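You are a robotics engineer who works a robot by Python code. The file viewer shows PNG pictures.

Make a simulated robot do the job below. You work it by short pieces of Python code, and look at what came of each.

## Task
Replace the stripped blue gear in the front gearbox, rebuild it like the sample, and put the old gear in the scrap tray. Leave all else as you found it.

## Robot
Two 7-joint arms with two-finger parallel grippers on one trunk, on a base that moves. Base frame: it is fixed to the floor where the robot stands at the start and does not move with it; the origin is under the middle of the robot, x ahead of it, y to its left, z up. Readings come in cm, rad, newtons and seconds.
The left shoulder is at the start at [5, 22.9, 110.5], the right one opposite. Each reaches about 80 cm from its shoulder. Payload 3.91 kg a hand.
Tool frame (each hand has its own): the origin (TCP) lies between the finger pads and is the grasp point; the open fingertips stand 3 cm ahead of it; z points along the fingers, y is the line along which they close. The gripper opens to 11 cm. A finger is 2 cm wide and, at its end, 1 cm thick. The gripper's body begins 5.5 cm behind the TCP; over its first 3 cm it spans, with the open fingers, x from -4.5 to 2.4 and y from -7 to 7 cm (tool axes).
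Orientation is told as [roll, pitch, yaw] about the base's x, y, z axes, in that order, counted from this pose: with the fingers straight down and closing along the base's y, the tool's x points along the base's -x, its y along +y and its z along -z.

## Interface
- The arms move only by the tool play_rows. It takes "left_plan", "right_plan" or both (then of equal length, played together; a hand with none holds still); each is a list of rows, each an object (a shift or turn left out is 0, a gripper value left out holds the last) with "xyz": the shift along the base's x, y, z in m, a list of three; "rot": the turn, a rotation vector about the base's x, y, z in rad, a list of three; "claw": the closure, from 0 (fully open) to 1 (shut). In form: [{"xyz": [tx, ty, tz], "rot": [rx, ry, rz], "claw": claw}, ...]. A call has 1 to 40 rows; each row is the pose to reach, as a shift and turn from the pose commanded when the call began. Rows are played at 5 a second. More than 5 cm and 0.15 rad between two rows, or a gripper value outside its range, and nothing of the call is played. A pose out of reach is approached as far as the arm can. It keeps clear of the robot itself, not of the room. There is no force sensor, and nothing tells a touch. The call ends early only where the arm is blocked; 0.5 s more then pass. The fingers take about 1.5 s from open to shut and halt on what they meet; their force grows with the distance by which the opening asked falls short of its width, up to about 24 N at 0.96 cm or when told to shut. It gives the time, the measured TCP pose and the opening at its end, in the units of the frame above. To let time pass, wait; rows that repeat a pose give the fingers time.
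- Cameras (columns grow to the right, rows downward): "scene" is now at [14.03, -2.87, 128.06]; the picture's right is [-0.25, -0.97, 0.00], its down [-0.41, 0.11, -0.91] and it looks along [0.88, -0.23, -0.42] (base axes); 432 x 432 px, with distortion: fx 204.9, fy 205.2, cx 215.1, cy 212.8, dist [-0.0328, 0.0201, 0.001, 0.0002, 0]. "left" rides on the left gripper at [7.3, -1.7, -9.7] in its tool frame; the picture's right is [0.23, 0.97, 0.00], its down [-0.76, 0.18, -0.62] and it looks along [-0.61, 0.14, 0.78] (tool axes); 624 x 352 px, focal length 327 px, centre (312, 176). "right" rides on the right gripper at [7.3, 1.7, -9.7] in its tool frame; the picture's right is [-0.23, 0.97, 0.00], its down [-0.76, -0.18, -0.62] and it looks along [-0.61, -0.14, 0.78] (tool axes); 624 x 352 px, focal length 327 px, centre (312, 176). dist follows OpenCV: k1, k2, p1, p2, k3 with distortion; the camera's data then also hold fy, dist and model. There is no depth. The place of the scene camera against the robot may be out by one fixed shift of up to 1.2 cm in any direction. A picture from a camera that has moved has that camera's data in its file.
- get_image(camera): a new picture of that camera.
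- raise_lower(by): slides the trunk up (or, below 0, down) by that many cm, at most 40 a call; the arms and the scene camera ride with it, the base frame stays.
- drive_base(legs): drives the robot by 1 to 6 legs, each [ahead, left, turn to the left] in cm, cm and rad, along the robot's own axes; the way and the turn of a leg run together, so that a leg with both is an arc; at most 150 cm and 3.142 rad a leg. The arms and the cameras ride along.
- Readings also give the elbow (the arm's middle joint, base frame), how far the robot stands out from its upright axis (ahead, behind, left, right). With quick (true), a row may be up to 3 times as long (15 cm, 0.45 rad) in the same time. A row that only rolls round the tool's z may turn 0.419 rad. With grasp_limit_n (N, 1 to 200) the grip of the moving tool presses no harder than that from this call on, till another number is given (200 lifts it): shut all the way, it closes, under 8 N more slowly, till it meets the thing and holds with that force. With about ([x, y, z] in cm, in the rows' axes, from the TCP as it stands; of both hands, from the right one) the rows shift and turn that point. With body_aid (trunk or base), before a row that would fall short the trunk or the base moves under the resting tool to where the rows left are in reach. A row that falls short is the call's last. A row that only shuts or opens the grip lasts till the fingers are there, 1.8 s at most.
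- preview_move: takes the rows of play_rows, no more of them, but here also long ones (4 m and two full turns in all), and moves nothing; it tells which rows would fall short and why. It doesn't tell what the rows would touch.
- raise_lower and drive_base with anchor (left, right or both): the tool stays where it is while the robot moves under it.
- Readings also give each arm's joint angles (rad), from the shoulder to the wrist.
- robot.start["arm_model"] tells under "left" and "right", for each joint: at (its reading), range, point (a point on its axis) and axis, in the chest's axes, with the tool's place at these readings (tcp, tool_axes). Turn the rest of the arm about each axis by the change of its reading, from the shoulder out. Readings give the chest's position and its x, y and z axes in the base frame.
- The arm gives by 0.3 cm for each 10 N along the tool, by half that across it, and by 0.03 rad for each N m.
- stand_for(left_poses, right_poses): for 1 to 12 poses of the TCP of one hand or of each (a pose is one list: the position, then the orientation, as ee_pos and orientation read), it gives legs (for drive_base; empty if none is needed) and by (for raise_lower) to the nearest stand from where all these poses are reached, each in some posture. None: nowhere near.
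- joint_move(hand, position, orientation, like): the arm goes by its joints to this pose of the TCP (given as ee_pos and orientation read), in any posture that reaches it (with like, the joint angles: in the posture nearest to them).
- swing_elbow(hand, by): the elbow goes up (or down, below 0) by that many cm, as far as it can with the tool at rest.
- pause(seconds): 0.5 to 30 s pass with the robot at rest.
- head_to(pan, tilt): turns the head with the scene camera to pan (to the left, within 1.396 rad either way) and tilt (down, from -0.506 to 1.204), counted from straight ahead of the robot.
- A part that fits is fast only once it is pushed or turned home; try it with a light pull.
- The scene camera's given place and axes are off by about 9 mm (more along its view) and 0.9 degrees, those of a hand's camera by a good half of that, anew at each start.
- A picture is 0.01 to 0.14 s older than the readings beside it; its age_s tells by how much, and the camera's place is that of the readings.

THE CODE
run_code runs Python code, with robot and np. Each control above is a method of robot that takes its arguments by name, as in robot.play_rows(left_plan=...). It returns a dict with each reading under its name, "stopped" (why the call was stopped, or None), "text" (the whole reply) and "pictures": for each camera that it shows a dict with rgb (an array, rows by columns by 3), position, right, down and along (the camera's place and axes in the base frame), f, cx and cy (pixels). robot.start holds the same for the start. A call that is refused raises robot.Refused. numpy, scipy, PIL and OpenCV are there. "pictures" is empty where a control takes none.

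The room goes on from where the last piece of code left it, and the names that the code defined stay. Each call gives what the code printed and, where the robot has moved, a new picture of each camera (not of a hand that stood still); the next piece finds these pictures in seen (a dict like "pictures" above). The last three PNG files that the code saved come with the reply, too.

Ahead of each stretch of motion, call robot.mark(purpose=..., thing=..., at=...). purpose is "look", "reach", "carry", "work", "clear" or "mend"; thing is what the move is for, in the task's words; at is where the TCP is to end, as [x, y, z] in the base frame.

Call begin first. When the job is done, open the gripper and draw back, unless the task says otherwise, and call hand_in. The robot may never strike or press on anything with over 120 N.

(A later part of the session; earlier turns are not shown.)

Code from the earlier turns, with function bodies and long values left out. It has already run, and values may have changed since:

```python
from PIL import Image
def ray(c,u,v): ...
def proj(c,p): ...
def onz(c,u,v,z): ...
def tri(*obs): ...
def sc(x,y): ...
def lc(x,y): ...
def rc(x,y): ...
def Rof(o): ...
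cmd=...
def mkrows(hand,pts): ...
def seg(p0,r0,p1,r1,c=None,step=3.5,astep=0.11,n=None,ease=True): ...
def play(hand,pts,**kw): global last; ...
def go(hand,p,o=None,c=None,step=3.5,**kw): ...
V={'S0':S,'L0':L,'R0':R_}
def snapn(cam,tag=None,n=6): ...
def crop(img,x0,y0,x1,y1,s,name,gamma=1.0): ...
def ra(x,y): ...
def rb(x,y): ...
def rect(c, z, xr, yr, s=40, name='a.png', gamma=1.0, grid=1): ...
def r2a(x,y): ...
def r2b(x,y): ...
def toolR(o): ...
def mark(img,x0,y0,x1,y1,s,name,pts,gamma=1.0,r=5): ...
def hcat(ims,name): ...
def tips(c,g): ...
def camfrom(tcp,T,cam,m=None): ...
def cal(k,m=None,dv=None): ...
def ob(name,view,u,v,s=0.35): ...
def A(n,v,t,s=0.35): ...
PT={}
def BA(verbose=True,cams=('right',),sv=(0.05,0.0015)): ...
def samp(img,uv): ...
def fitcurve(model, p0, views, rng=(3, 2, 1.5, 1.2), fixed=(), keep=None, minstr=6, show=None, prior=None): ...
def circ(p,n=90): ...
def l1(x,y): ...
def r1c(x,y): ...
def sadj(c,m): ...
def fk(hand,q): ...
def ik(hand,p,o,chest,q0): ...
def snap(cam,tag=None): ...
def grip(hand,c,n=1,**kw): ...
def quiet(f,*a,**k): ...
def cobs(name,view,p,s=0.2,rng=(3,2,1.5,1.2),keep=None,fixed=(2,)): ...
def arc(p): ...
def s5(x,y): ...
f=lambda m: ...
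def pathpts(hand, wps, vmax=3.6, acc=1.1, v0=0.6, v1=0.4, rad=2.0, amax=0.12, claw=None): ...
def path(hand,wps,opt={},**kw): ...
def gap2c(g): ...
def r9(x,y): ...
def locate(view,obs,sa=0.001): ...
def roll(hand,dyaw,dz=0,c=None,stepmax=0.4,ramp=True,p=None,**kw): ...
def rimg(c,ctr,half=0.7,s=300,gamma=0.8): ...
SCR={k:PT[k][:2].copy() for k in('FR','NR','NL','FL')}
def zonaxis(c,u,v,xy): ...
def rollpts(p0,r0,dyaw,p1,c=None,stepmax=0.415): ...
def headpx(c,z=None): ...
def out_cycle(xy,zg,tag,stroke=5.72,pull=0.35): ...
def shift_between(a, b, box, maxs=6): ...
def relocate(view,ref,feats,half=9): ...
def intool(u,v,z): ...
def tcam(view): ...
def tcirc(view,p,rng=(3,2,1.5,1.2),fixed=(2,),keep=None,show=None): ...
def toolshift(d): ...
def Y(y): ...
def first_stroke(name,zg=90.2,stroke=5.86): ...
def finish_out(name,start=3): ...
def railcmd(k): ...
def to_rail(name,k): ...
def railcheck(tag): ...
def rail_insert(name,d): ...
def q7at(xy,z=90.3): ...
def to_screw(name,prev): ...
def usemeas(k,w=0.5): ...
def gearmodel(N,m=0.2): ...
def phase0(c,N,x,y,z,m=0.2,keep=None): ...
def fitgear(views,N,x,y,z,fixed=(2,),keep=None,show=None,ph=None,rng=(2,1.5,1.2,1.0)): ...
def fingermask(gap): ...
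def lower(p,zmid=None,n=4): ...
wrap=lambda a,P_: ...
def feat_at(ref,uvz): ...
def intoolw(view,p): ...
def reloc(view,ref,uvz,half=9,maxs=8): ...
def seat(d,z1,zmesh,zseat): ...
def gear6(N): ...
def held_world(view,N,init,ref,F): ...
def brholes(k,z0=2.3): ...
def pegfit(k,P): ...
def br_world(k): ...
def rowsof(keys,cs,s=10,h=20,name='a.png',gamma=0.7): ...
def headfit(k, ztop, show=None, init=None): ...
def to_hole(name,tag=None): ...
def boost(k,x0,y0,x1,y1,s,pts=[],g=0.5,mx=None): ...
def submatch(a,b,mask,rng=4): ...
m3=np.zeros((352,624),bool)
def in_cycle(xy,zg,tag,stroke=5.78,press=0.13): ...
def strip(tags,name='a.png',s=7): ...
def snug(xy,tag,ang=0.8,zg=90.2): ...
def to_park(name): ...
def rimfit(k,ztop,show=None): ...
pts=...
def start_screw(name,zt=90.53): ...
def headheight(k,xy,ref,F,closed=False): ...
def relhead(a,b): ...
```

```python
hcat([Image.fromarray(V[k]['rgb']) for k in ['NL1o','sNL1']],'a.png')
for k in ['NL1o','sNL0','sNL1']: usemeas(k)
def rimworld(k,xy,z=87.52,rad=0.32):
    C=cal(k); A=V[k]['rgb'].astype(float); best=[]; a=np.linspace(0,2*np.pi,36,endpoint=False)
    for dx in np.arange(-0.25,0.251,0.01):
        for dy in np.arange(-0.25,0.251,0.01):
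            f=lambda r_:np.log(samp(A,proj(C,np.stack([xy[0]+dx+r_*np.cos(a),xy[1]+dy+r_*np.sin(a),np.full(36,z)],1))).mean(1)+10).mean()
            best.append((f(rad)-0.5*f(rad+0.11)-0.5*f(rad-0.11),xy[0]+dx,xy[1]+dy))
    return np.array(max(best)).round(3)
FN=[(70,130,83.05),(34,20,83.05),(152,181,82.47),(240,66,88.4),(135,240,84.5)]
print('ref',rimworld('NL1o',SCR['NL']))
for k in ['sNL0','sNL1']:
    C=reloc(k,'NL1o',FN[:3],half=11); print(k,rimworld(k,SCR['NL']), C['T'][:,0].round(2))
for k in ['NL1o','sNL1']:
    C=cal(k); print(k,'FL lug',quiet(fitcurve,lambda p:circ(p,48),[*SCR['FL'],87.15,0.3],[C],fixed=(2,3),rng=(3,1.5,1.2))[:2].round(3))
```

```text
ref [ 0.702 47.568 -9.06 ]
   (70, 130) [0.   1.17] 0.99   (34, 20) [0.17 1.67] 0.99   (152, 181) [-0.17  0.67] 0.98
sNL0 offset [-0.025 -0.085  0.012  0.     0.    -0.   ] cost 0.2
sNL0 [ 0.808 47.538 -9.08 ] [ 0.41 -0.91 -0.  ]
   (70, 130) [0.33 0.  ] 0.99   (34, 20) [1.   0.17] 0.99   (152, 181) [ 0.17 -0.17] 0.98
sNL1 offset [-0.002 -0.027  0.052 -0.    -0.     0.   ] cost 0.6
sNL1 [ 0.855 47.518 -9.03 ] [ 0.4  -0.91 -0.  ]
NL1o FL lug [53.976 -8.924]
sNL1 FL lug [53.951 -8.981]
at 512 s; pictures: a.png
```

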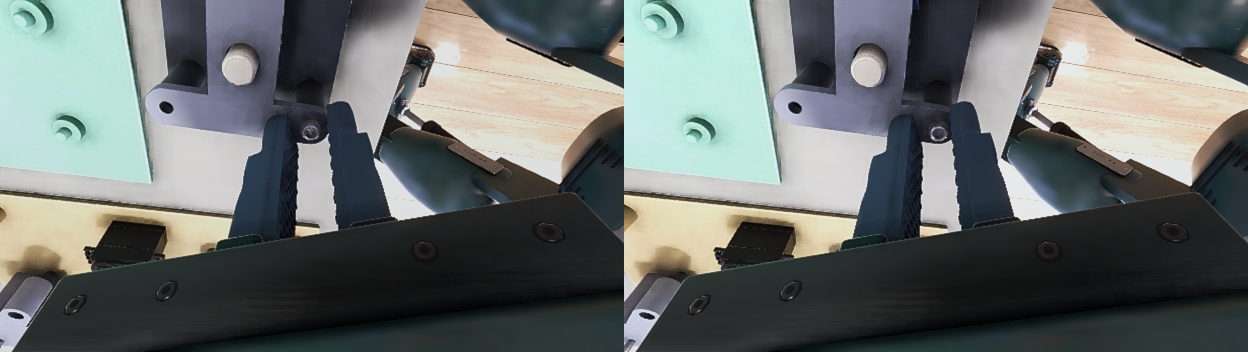

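```python
d=to_park('FL'); d=rimfit('FLp',3.66); print(d)
p=cmd['right'][0]+toolshift(d)*0.7; p[2]=86.78
if np.abs(d).max()<0.29:
    r=lower(p,n=3); snapn('right','FLq',10); print(rimfit('FLq',2.72,'a.png'))
```

```text
right t 516.2 pos [77.45, -24.64, 88.37] ori [-0.004, -0.005, -1.539] gap 1.59 stopped None | cmd [ 77.37 -24.64  88.3 ]
right t 516.8 pos [77.37, -24.64, 87.79] ori [-0.004, -0.005, -1.539] gap 1.59 stopped None | cmd [ 77.37 -24.64  87.7 ]
[0.061 0.009] [1.415, 0.511, -1.435, 1.061, -1.721, 1.562, -1.061]
[-0.07  0.02]
right t 517.8 pos [77.34, -24.74, 86.94] ori [-0.004, -0.005, -1.539] gap 1.59 stopped None | cmd [ 77.39 -24.69  86.78]
[-0.03 -0.04]
at 518 s; pictures: scene, right, a.png
```

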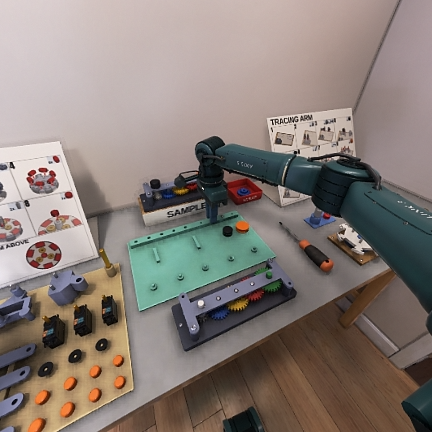

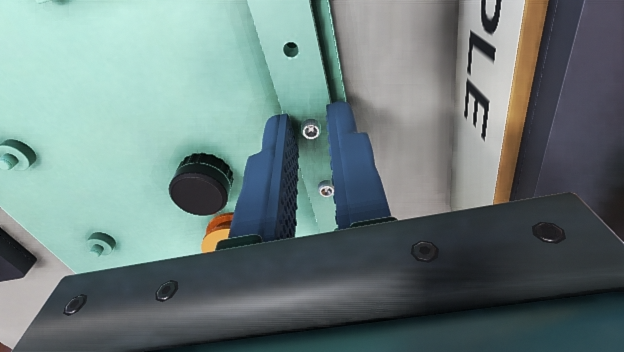

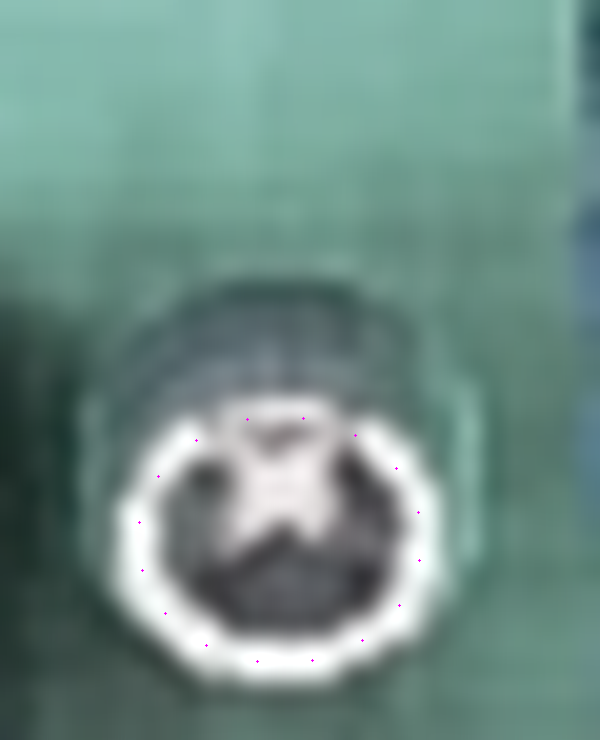

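```python
r=grip('right',1.0); snapn('right','FLg',8)
if 0.6<r['right_finger_gap']<0.95: r=to_hole('FL')
snapn('right','FLh',16)
hcat([boost('FLg',297,98,327,142,15,pts,0.7,200),boost('FLh',297,98,327,142,15,pts,0.6,150),boost('NLh',297,98,327,142,15,pts,0.6,150)],'a.png')
```

```text
right t 518.8 pos [77.34, -24.74, 86.95] ori [-0.004, -0.005, -1.539] gap 0.79 stopped None | cmd [ 77.39 -24.69  86.78]
right t 522.8 pos [53.96, -8.95, 92.03] ori [0.003, 0.0, 1.263] gap 0.79 stopped None | cmd [54.   -8.94 92.  ]
right t 523.5 pos [53.97, -9.08, 91.55] ori [0.004, 0.0, 1.261] gap 0.79 stopped None | cmd [54.   -8.94 91.55]
[1.468, 0.525, -1.478, 2.058, -1.627, 1.646, -2.878]
at 524 s; pictures: scene, right, a.png
```

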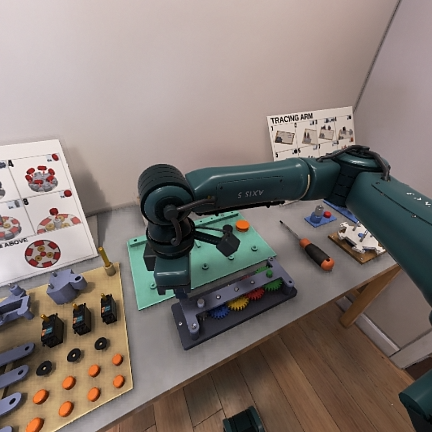

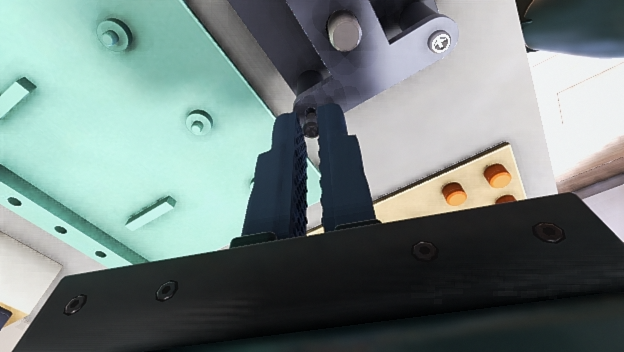

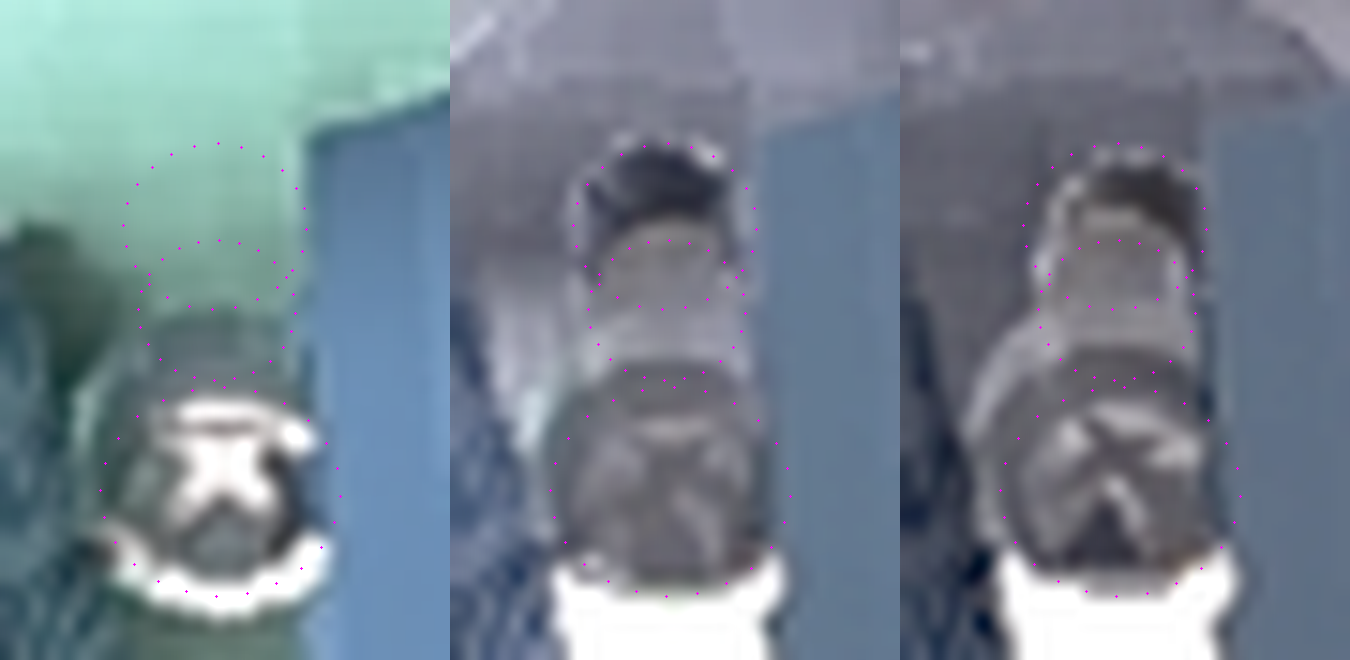

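```python
p0,rr=cmd['right']; p1=p0+toolshift([0.035,-0.02]); p1[2]=90.88
r=play('right',seg(p0,rr,p1,rr,n=4,ease=False)); snapn('right','FLi',10)
submatch('FLh','FLi',m3)
hcat([boost(k,297,98,327,142,16,[],0.6,130) for k in ['FLh','FLi']],'a.png')
```

```text
right t 524.6 pos [53.96, -8.98, 90.96] ori [0.004, 0.0, 1.261] gap 0.79 stopped None | cmd [54.01 -8.98 90.88]
FLh FLi q 0.53 du,dv 0.3 0.3 dx,dz [-0.064  0.081]
at 525 s; pictures: scene, right, a.png
```

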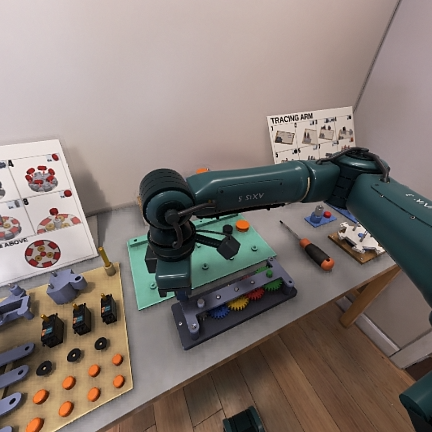

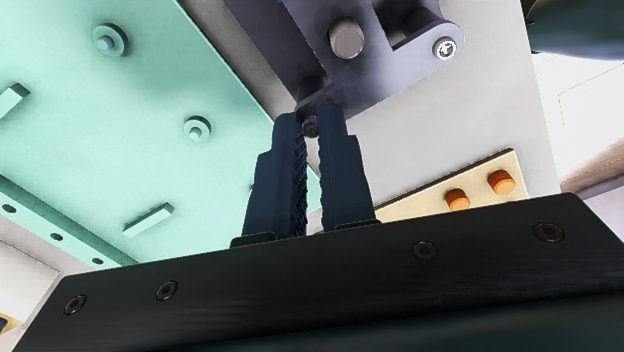

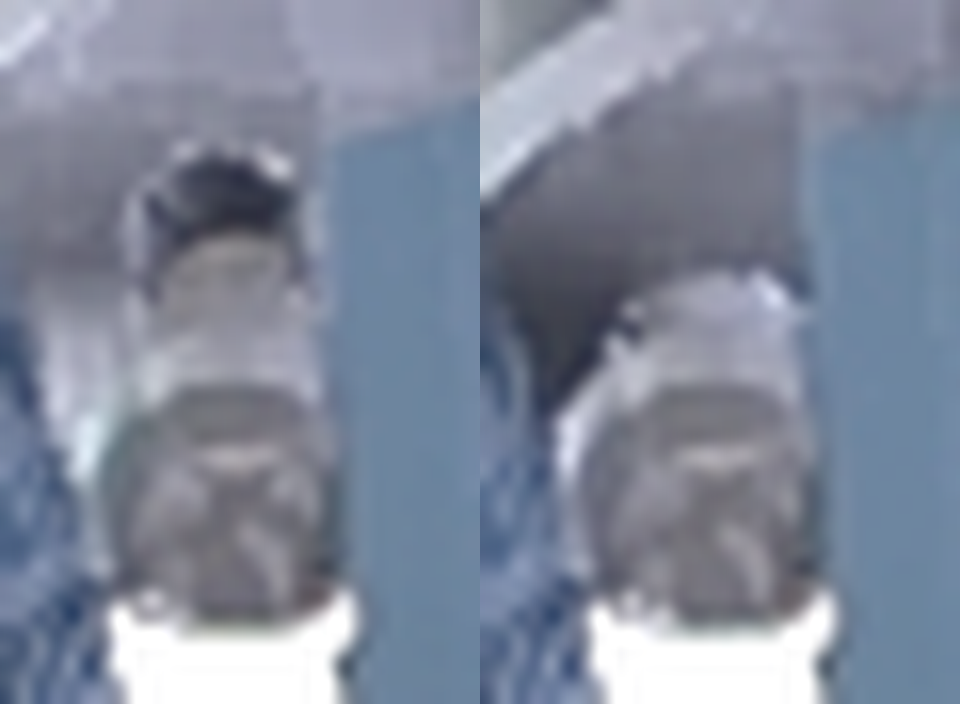

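```python
r=start_screw('FL',90.52)
hcat([boost(k,297,98,327,142,12,[],0.6,130) for k in ['FLi','FLj','FLk']],'b.png')
if not r['stopped']:
  for i,zg in [(2,90.52),(3,90.45)]:
    r=in_cycle(SCR['FL'],zg,f'iFL{i}')
    if r is None or r['stopped']: break
  strip([f'iFL{i}' for i in (2,3)],s=10); relhead('iFL2o','iFL3o')
```

```text
right t 525.2 pos [54.09, -8.92, 90.76] ori [0.006, -0.001, 1.261] gap 0.79 stopped None | cmd [54.01 -8.98 90.52]
right t 528.6 pos [54.01, -8.97, 90.55] ori [0.001, 0.003, 1.781] gap 0.79 stopped None | cmd [54.   -8.94 90.44]
[1.292, 0.504, -1.33, 2.058, -1.742, 1.773, 2.866]
iFL2 t 536.7 gap 0.8 0.79 z0 90.51 end [54.06, -8.95, 90.42] [0.001, -0.003, 1.786] q7 2.855 None
iFL3 t 544.7 gap 0.81 0.8 z0 90.43 end [54.01, -9.01, 90.37] [-0.002, -0.005, 1.788] q7 2.855 None
iFL2o iFL3o lug [-1.    0.17] 0.94 head [-1.17 -0.5 ] 0.78 head rise cm -0.061
at 545 s; pictures: scene, right, b.png, a.png
```

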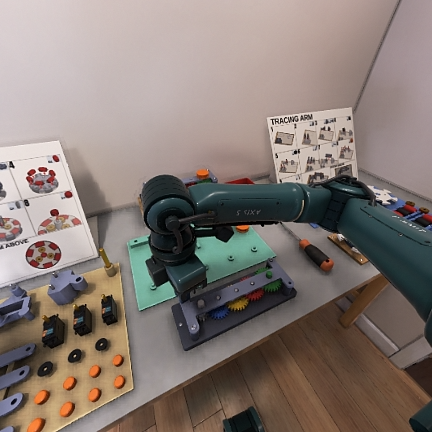

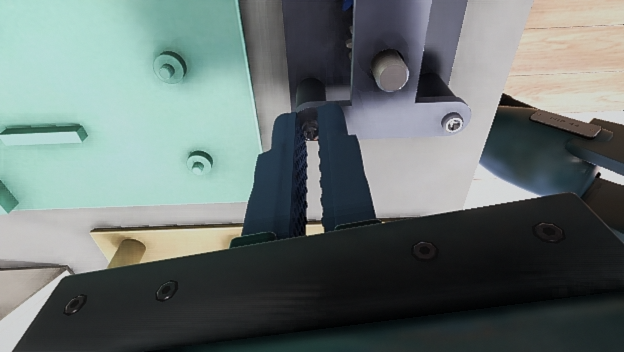

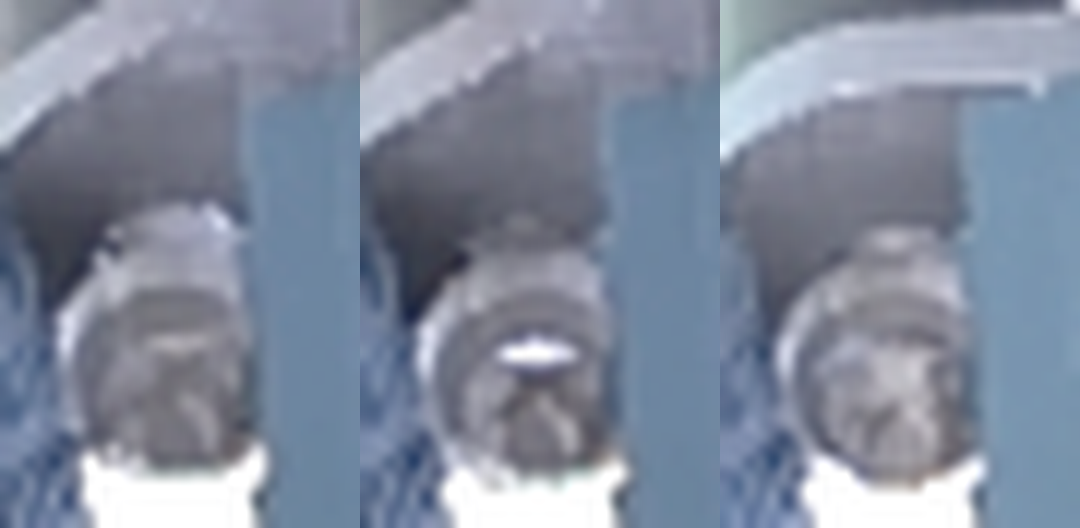

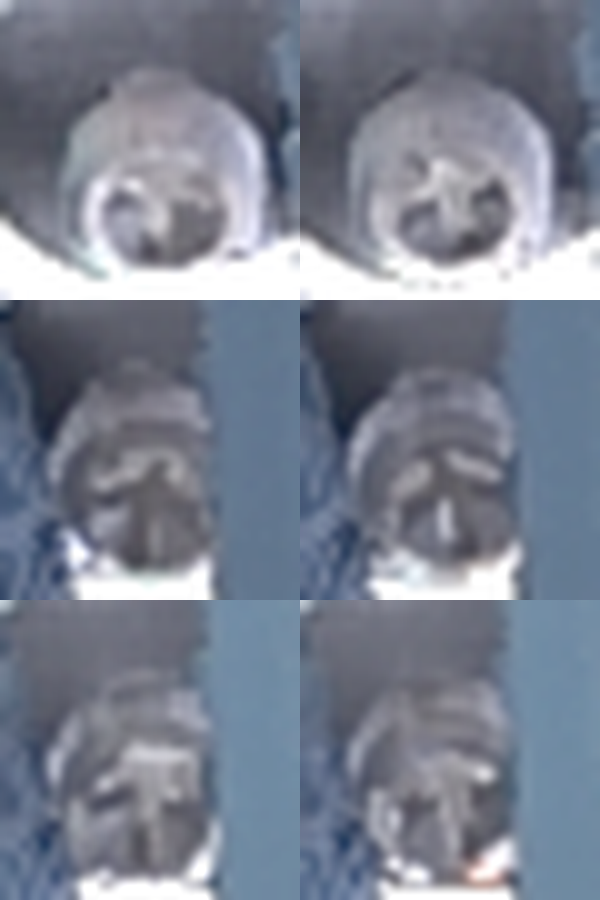

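```python
ok=True
for i,zg,pr in [(4,90.39,0.13),(5,90.32,0.1),(6,90.25,0.08)]:
    r=in_cycle(SCR['FL'],zg,f'iFL{i}',press=pr)
    if r is None or r['stopped']: ok=False; break
relhead('iFL2o','iFL6o')
strip([f'iFL{i}' for i in (4,5,6)],'b.png',s=10)
if ok: snug(SCR['FL'],'sFL')
hcat([mark(V[k]['rgb'],285,92,340,150,8,None,[],0.55) for k in ['FL1o','sFL0','sFL1']],'c.png')
```

```text
iFL4 t 552.6 gap 0.77 0.77 z0 90.4 end [54.01, -9.03, 90.33] [-0.002, -0.003, 1.784] q7 2.862 None
iFL5 t 560.6 gap 0.79 0.79 z0 90.32 end [54.03, -8.98, 90.33] [0.006, 0.0, 1.785] q7 2.852 None
iFL6 t 568.5 gap 0.8 0.81 z0 90.36 end [54.04, -9.12, 90.29] [0.0, 0.001, 1.782] q7 2.859 None
iFL2o iFL6o lug [0. 2.] 0.91 head [-0.67 -0.5 ] 0.75 head rise cm -0.228
[54.02, -9.02, 90.27] 0.78 0.79
at 572 s; pictures: scene, right, b.png, a.png, c.png
```

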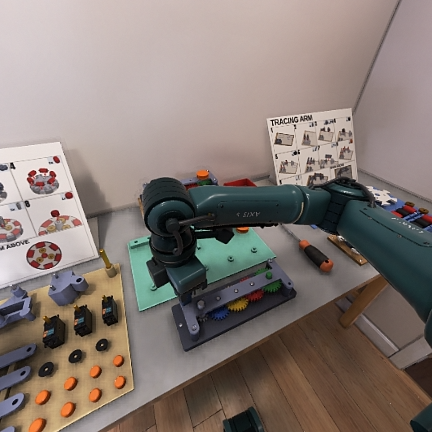

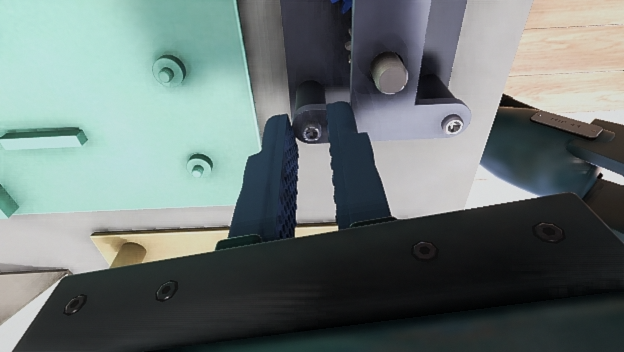

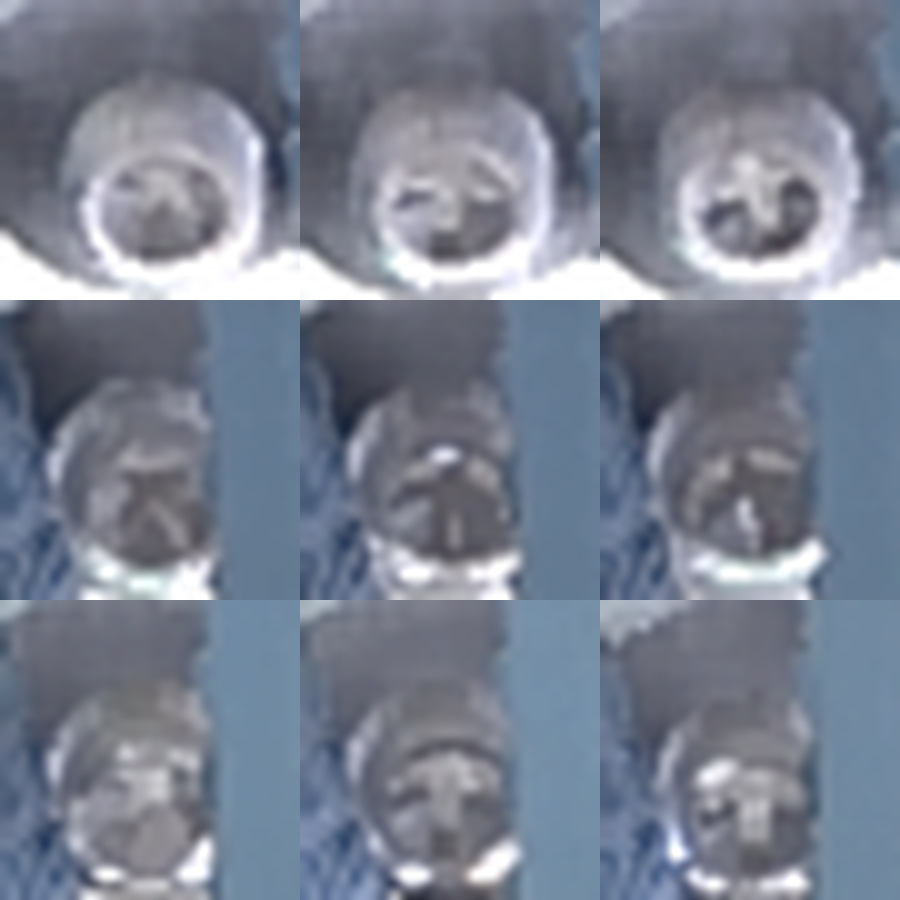

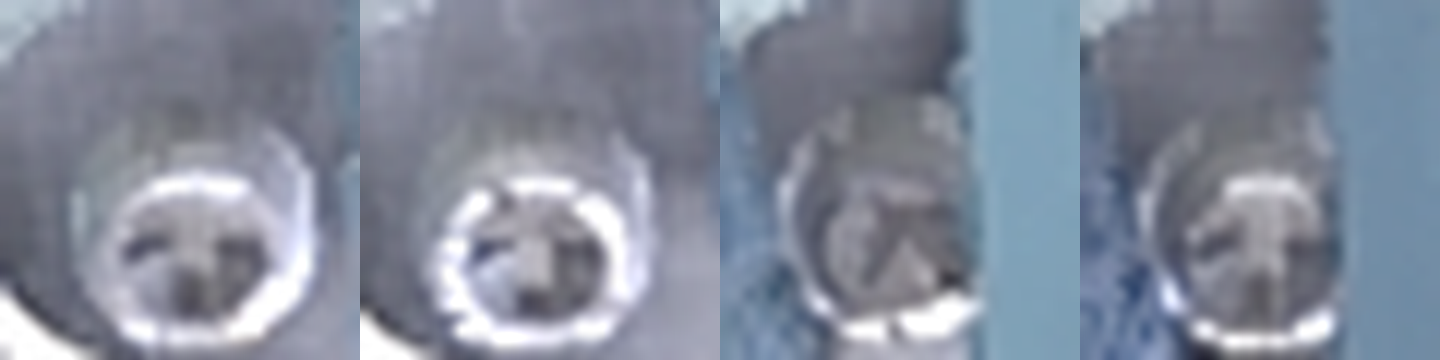

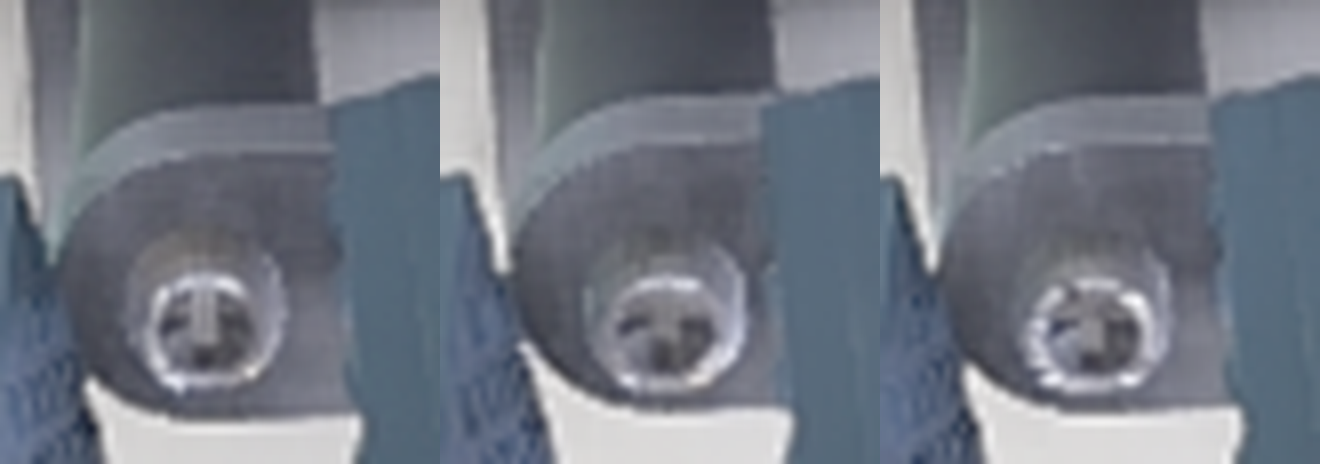

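```python
for k in ['FL1o','sFL0','sFL1']: usemeas(k)
CR=cal('FL1o'); print(proj(CR,[PT['peg4'],PT['peg5'],PT['matL']]).round(1))
FL_=[(*proj(CR,[PT['peg4']])[0],83.05),(*proj(CR,[PT['peg5']])[0],83.05),(80,138,83.4),(100,238,82.9),(505,100,82.2)]
print('ref',rimworld('FL1o',SCR['FL']),rimworld('FL1o',SCR['NL']))
for k in ['sFL0','sFL1']:
    C=reloc(k,'FL1o',FL_[:4],half=11); print(k,rimworld(k,SCR['FL']),rimworld(k,SCR['NL']), C['T'][:,0].round(2))
hcat([Image.fromarray(V[k]['rgb']) for k in ['FL1o','sFL1']],'a.png')
rows=[np.hstack([np.array(rimg(cal(k),[*SCR[n],87.15],1.4,140)) for k in ['FL1o','sFL0','sFL1']]) for n in ['FL','NL']]
Image.fromarray(np.vstack(rows)).save('b.png')
```

```text
[[165.5  67.9]
 [195.7 165.1]
 [265.4 201.5]]
ref [ 0.706 53.98  -8.798] [ 0.596 47.568 -8.99 ]
   (np.float64(165.48678694034064), np.float64(67.86923915162185)) [ 0.5 -1. ] 0.98   (np.float64(195.73812043561963), np.float64(165.11156672081984)) [ 0.33 -0.83] 0.99   (80, 138) [ 0.5  -0.83] 0.99   (100, 238) [ 0.5 -0.5] 0.99
sFL0 offset [ 0.029  0.043  0.031 -0.     0.    -0.   ] cost 0.3
sFL0 [ 0.633 53.98  -8.798] [ 0.628 47.568 -9.01 ] [ 0.22 -0.98  0.  ]
   (np.float64(165.48678694034064), np.float64(67.86923915162185)) [-0.5  -0.17] 0.97   (np.float64(195.73812043561963), np.float64(165.11156672081984)) [-0.17 -0.17] 0.99   (80, 138) [-0.17  0.  ] 0.99   (100, 238) [0.   0.17] 0.98
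sFL1 offset [-0.012  0.013 -0.004 -0.     0.    -0.001] cost 0.7
sFL1 [ 0.806 53.98  -8.818] [ 0.618 47.588 -9.03 ] [ 0.21 -0.98 -0.  ]
at 572 s; pictures: a.png, b.png
```

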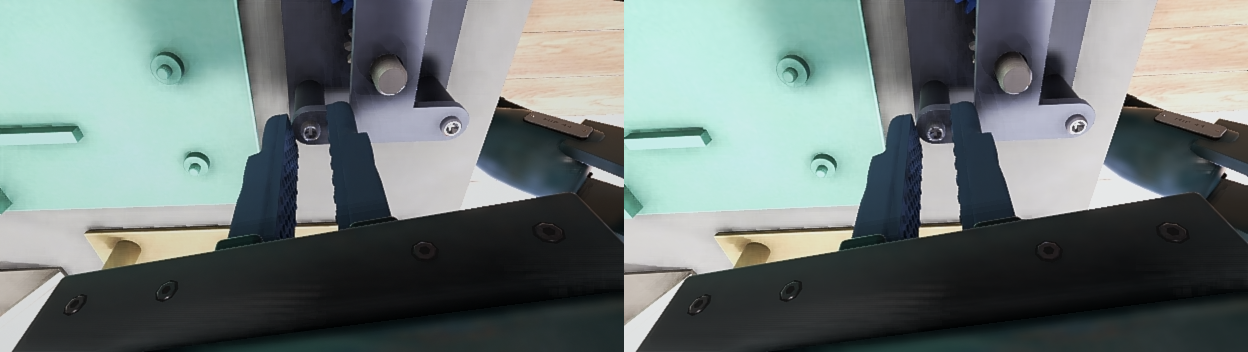

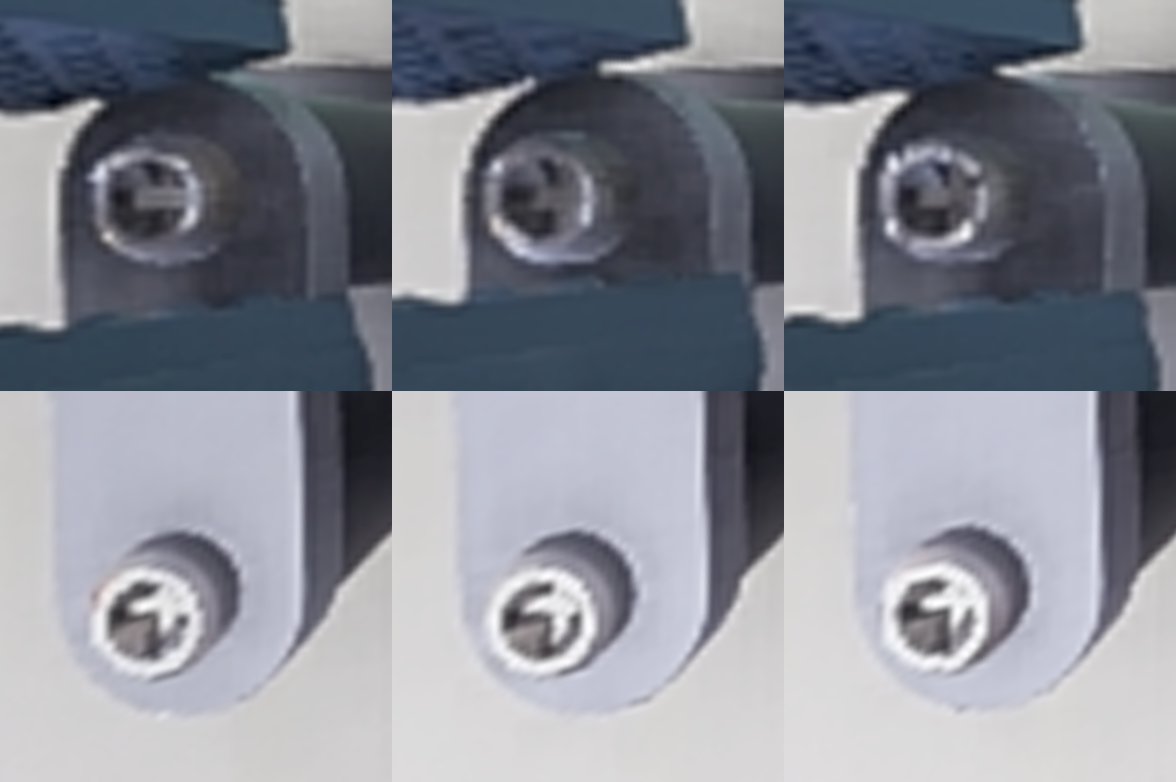

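```python
d=to_park('NR'); d=rimfit('NRp',3.66); print(d)
p=cmd['right'][0]+toolshift(d)*0.7; p[2]=86.78
if np.abs(d).max()<0.29:
    r=lower(p,n=3); snapn('right','NRq',10); print(rimfit('NRq',2.72,'a.png'))
```

```text
right t 576.4 pos [77.43, -28.44, 88.43] ori [0.003, -0.004, -1.541] gap 1.59 stopped None | cmd [ 77.47 -28.3   88.3 ]
right t 577.1 pos [77.48, -28.41, 87.73] ori [0.003, -0.004, -1.541] gap 1.59 stopped None | cmd [ 77.47 -28.3   87.7 ]
[0.036 0.052] [1.405, 0.576, -1.415, 1.056, -1.728, 1.559, -1.129]
[0.05 0.06]
right t 578.4 pos [77.52, -28.34, 86.76] ori [0.003, -0.004, -1.541] gap 1.59 stopped None | cmd [ 77.51 -28.26  86.78]
[-0.02  0.01]
at 578 s; pictures: scene, right, a.png
```

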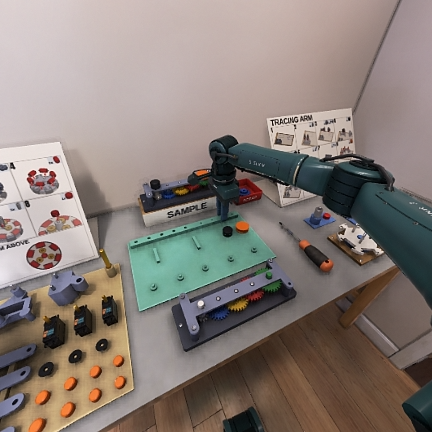

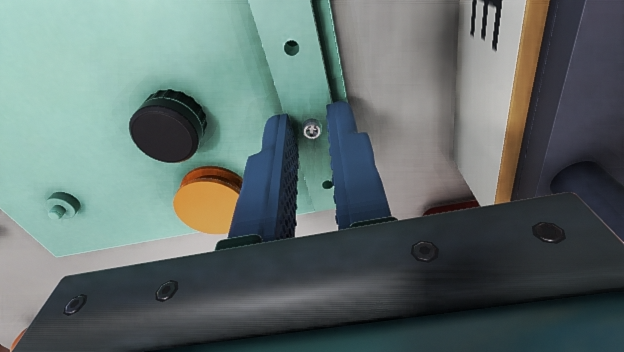

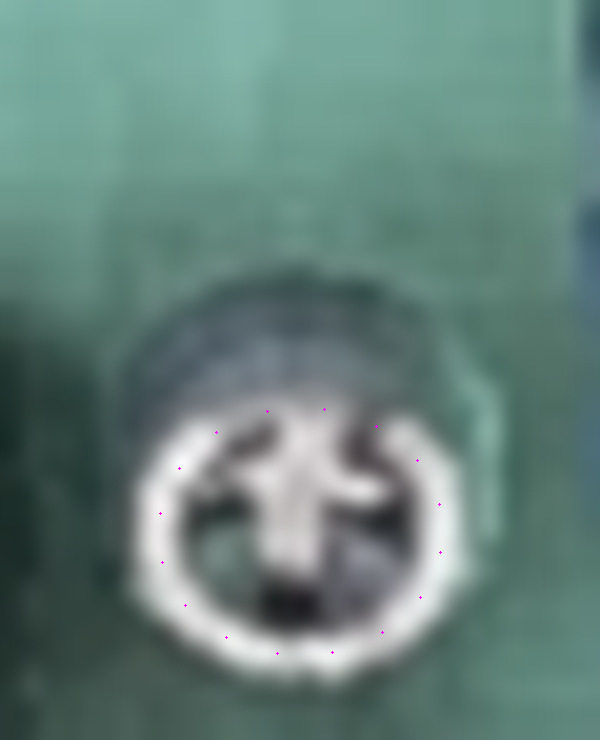

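```python
r=grip('right',1.0); snapn('right','NRg',8)
if 0.6<r['right_finger_gap']<0.95: r=to_hole('NR')
snapn('right','NRh',16)
hcat([boost('NRg',297,98,327,142,15,pts,0.7,200),boost('NRh',297,98,327,142,15,pts,0.6,150),boost('FLh',297,98,327,142,15,pts,0.6,150)],'a.png')
```

```text
right t 578.9 pos [77.52, -28.34, 86.76] ori [0.003, -0.004, -1.541] gap 0.82 stopped None | cmd [ 77.51 -28.26  86.78]
right t 582.6 pos [48.18, -30.26, 91.96] ori [0.001, -0.004, 0.766] gap 0.81 stopped None | cmd [ 48.21 -30.27  92.  ]
right t 583.4 pos [48.28, -30.37, 91.61] ori [0.001, -0.004, 0.766] gap 0.81 stopped None | cmd [ 48.21 -30.27  91.55]
[1.311, 1.372, -1.339, 2.403, -1.623, 1.59, -2.883]
at 583 s; pictures: scene, right, a.png
```

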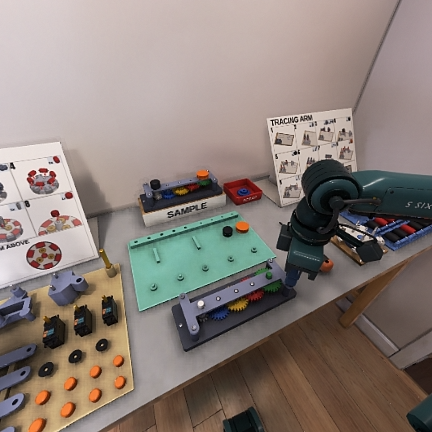

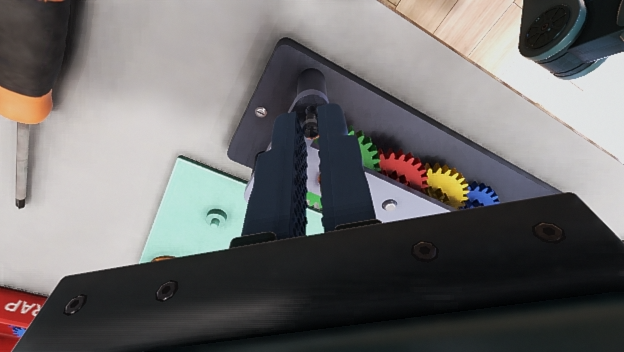

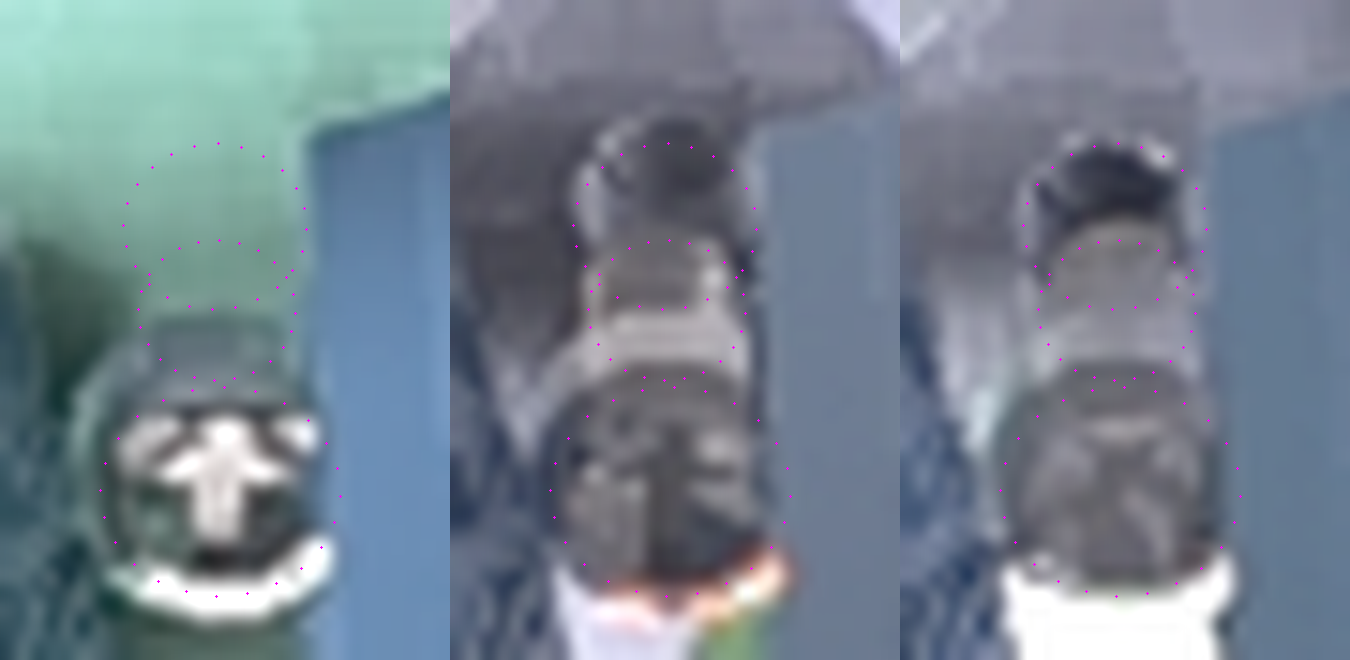

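```python
p0,rr=cmd['right']; p1=p0+toolshift([0.10,0.02]); p1[2]=90.87
r=lower(p1,zmid=91.42,n=3); snapn('right','NRi',10)
hcat([boost(k,297,98,327,142,16,[],0.6,130) for k in ['NRh','NRi']],'a.png')
```

```text
right t 584.4 pos [48.15, -30.31, 91.14] ori [0.001, -0.004, 0.766] gap 0.81 stopped None | cmd [ 48.12 -30.33  90.87]
at 584 s; pictures: scene, right, a.png
```

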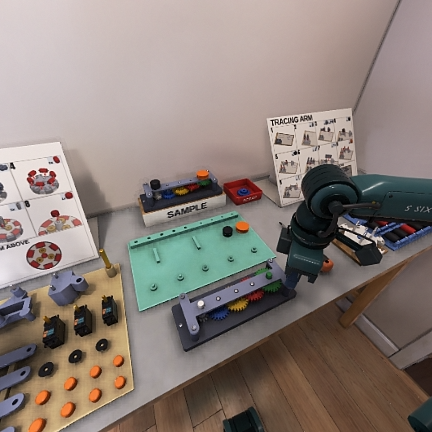

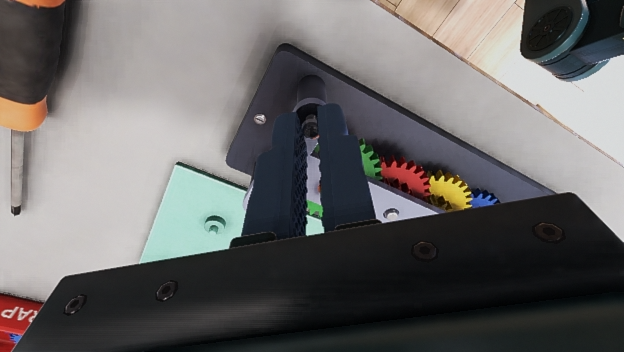

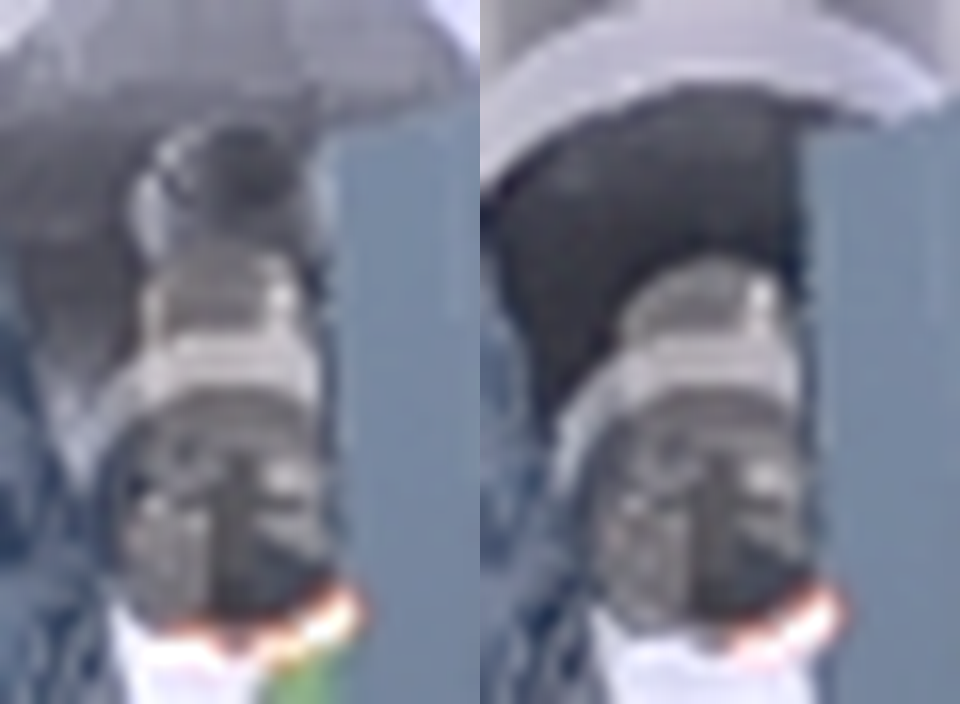

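```python
usemeas('NRh'); usemeas('NRi')
FNR=[(261,112,83.1),(286,42,83.1),(181,160,82.47),(216,217,83.05),(21,203,82.5),(25,120,83.2),(389,205,87.3)]
C=reloc('NRi','NRh',FNR,half=10); print(cal('NRh')['tcp'],C['tcp'])
for a,b,F in [('NLh','NLi',[(105,132,83.05),(165,199,83.05),(20,38,83.05),(228,93,88.4),(200,152,87.15),(235,215,82.47),(184,12,87.3)]),('FLh','FLi',[(115,33,83.05),(199,122,83.05),(343,30,88.4),(438,42,87.5),(455,193,83.3),(508,147,82.7),(168,202,83.4)])]:
    usemeas(a); usemeas(b); C=reloc(b,a,F,half=10); print(cal(a)['tcp'],C['tcp'])
```

```text
(261, 112) [1.   1.17] 0.99   (286, 42) [1.17 0.83] 0.99   (181, 160) [0.83 1.  ] 0.99   (216, 217) [0.67 0.83] 0.99   (21, 203) [0.67 1.  ] 0.99   (25, 120) [0.5  1.33] 0.97   (389, 205) [1.   0.83] 0.6
NRi offset [ 0.007 -0.072 -0.074  0.    -0.    -0.   ] cost 0.9
[ 48.24422216 -30.32217327  91.58      ] [ 48.14337489 -30.39114694  90.93070475]
   (105, 132) [-0.67  0.33] 0.98   (165, 199) [-0.17  0.5 ] 0.98   (20, 38) [-1.17  0.17] 0.98   (228, 93) [-0.5  -0.33] 0.96   (200, 152) [-0.33  0.5 ] 0.99   (235, 215) [0.33 1.  ] 0.96   (184, 12) [-0.67 -0.17] 0.97
NLi offset [ 0.022  0.033 -0.086 -0.001  0.    -0.001] cost 4.0
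[47.66913658 -9.18489801 91.53      ] [47.62384092 -9.16513712 90.87449199]
   (115, 33) [1.5  2.33] 0.98   (199, 122) [1.   1.67] 0.98   (343, 30) [1.   2.83] 0.87   (438, 42) [0.17 2.83] 0.93   (455, 193) [0.17 1.  ] 0.99   (508, 147) [-0.17  1.33] 0.99   (168, 202) [1.17 1.  ] 0.98
FLi offset [-0.021 -0.115  0.006 -0.     0.    -0.   ] cost 1.1
[53.98492593 -9.00876812 91.55      ] [53.96322323 -9.09319798 90.92602774]
at 584 s; pictures: none, as the robot has not moved
```

```python
r=start_screw('NR',90.5)
hcat([boost(k,297,98,327,142,12,[],0.6,130) for k in ['NRi','NRj','NRk']],'b.png')
if not r['stopped']:
  for i,zg in [(2,90.52),(3,90.45)]:
    r=in_cycle(SCR['NR'],zg,f'iNR{i}')
    if r is None or r['stopped']: break
  strip([f'iNR{i}' for i in (2,3)],s=10); relhead('iNR2o','iNR3o')
```

```text
right t 584.9 pos [48.2, -30.21, 90.73] ori [0.001, -0.005, 0.766] gap 0.82 stopped None | cmd [ 48.12 -30.33  90.5 ]
right t 588.4 pos [48.25, -30.39, 90.56] ori [0.0, 0.002, 1.286] gap 0.82 stopped None | cmd [ 48.21 -30.27  90.42]
[1.314, 1.37, -1.375, 2.4, -1.646, 1.573, 2.88]
iNR2 t 596.6 gap 0.81 0.8 z0 90.57 end [48.19, -30.33, 90.53] [0.003, -0.004, 1.281] q7 2.883 None
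iNR3 t 604.7 gap 0.81 0.8 z0 90.49 end [48.26, -30.25, 90.57] [0.007, -0.006, 1.283] q7 2.875 None
iNR2o iNR3o lug [-0.33  1.17] 0.98 head [-0.17  0.83] 0.84 head rise cm -0.03
at 605 s; pictures: scene, right, b.png, a.png
```

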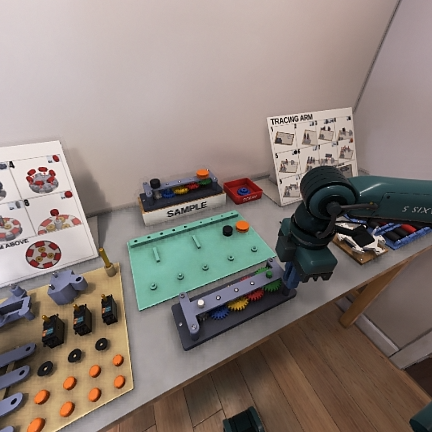

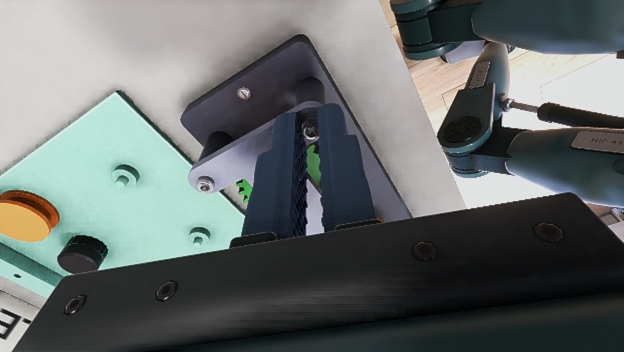

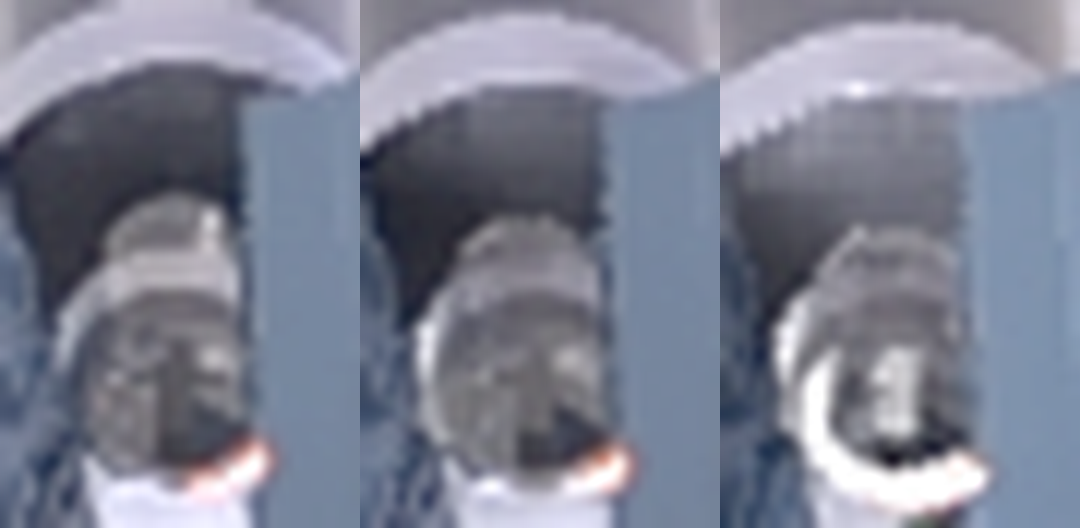

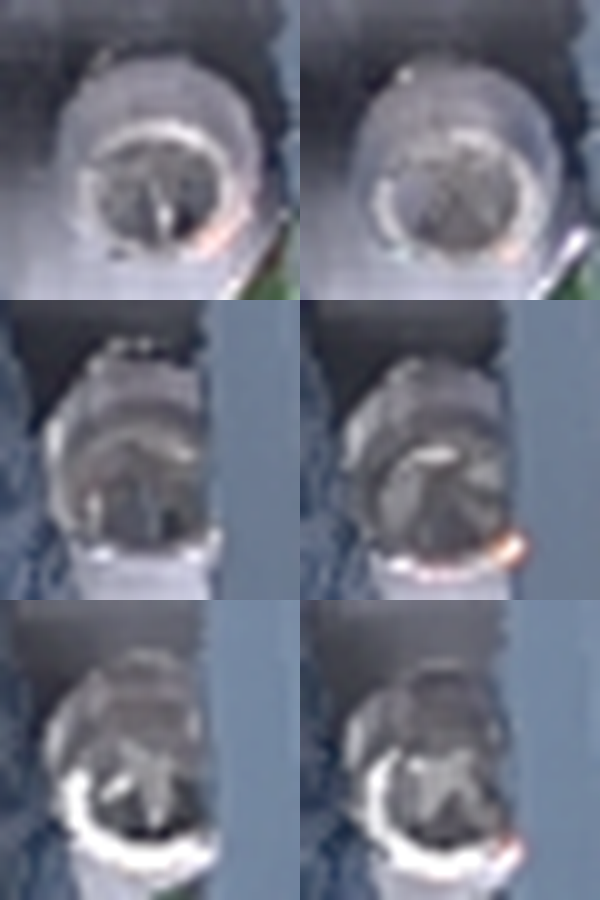

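```python
ok=True
for i,zg,pr in [(4,90.39,0.15),(5,90.32,0.1)]:
    r=in_cycle(SCR['NR'],zg,f'iNR{i}',press=pr)
    if r is None or r['stopped']: ok=False; break
relhead('iNR2o','iNR4o'); relhead('iNR2o','iNR5o')
hcat([mark(V[k]['rgb'],285,92,340,150,6,None,[],0.55) for k in ['iNR2o','iNR3o','iNR4o','iNR5o']],'a.png')
strip([f'iNR{i}' for i in (3,4,5)],'b.png',s=10)
```

```text
iNR4 t 612.5 gap 0.83 0.83 z0 90.46 end [48.13, -30.31, 90.34] [0.004, -0.001, 1.285] q7 2.876 None
iNR5 t 620.5 gap 0.78 0.78 z0 90.27 end [48.12, -30.26, 90.19] [0.003, -0.002, 1.285] q7 2.88 None
iNR2o iNR4o lug [-0.17  1.17] 0.98 head [-0.17 -0.17] 0.88 head rise cm -0.122
iNR2o iNR5o lug [0.17 1.67] 0.98 head [ 0.5 -0.5] 0.85 head rise cm -0.198
at 620 s; pictures: scene, a.png, b.png
```

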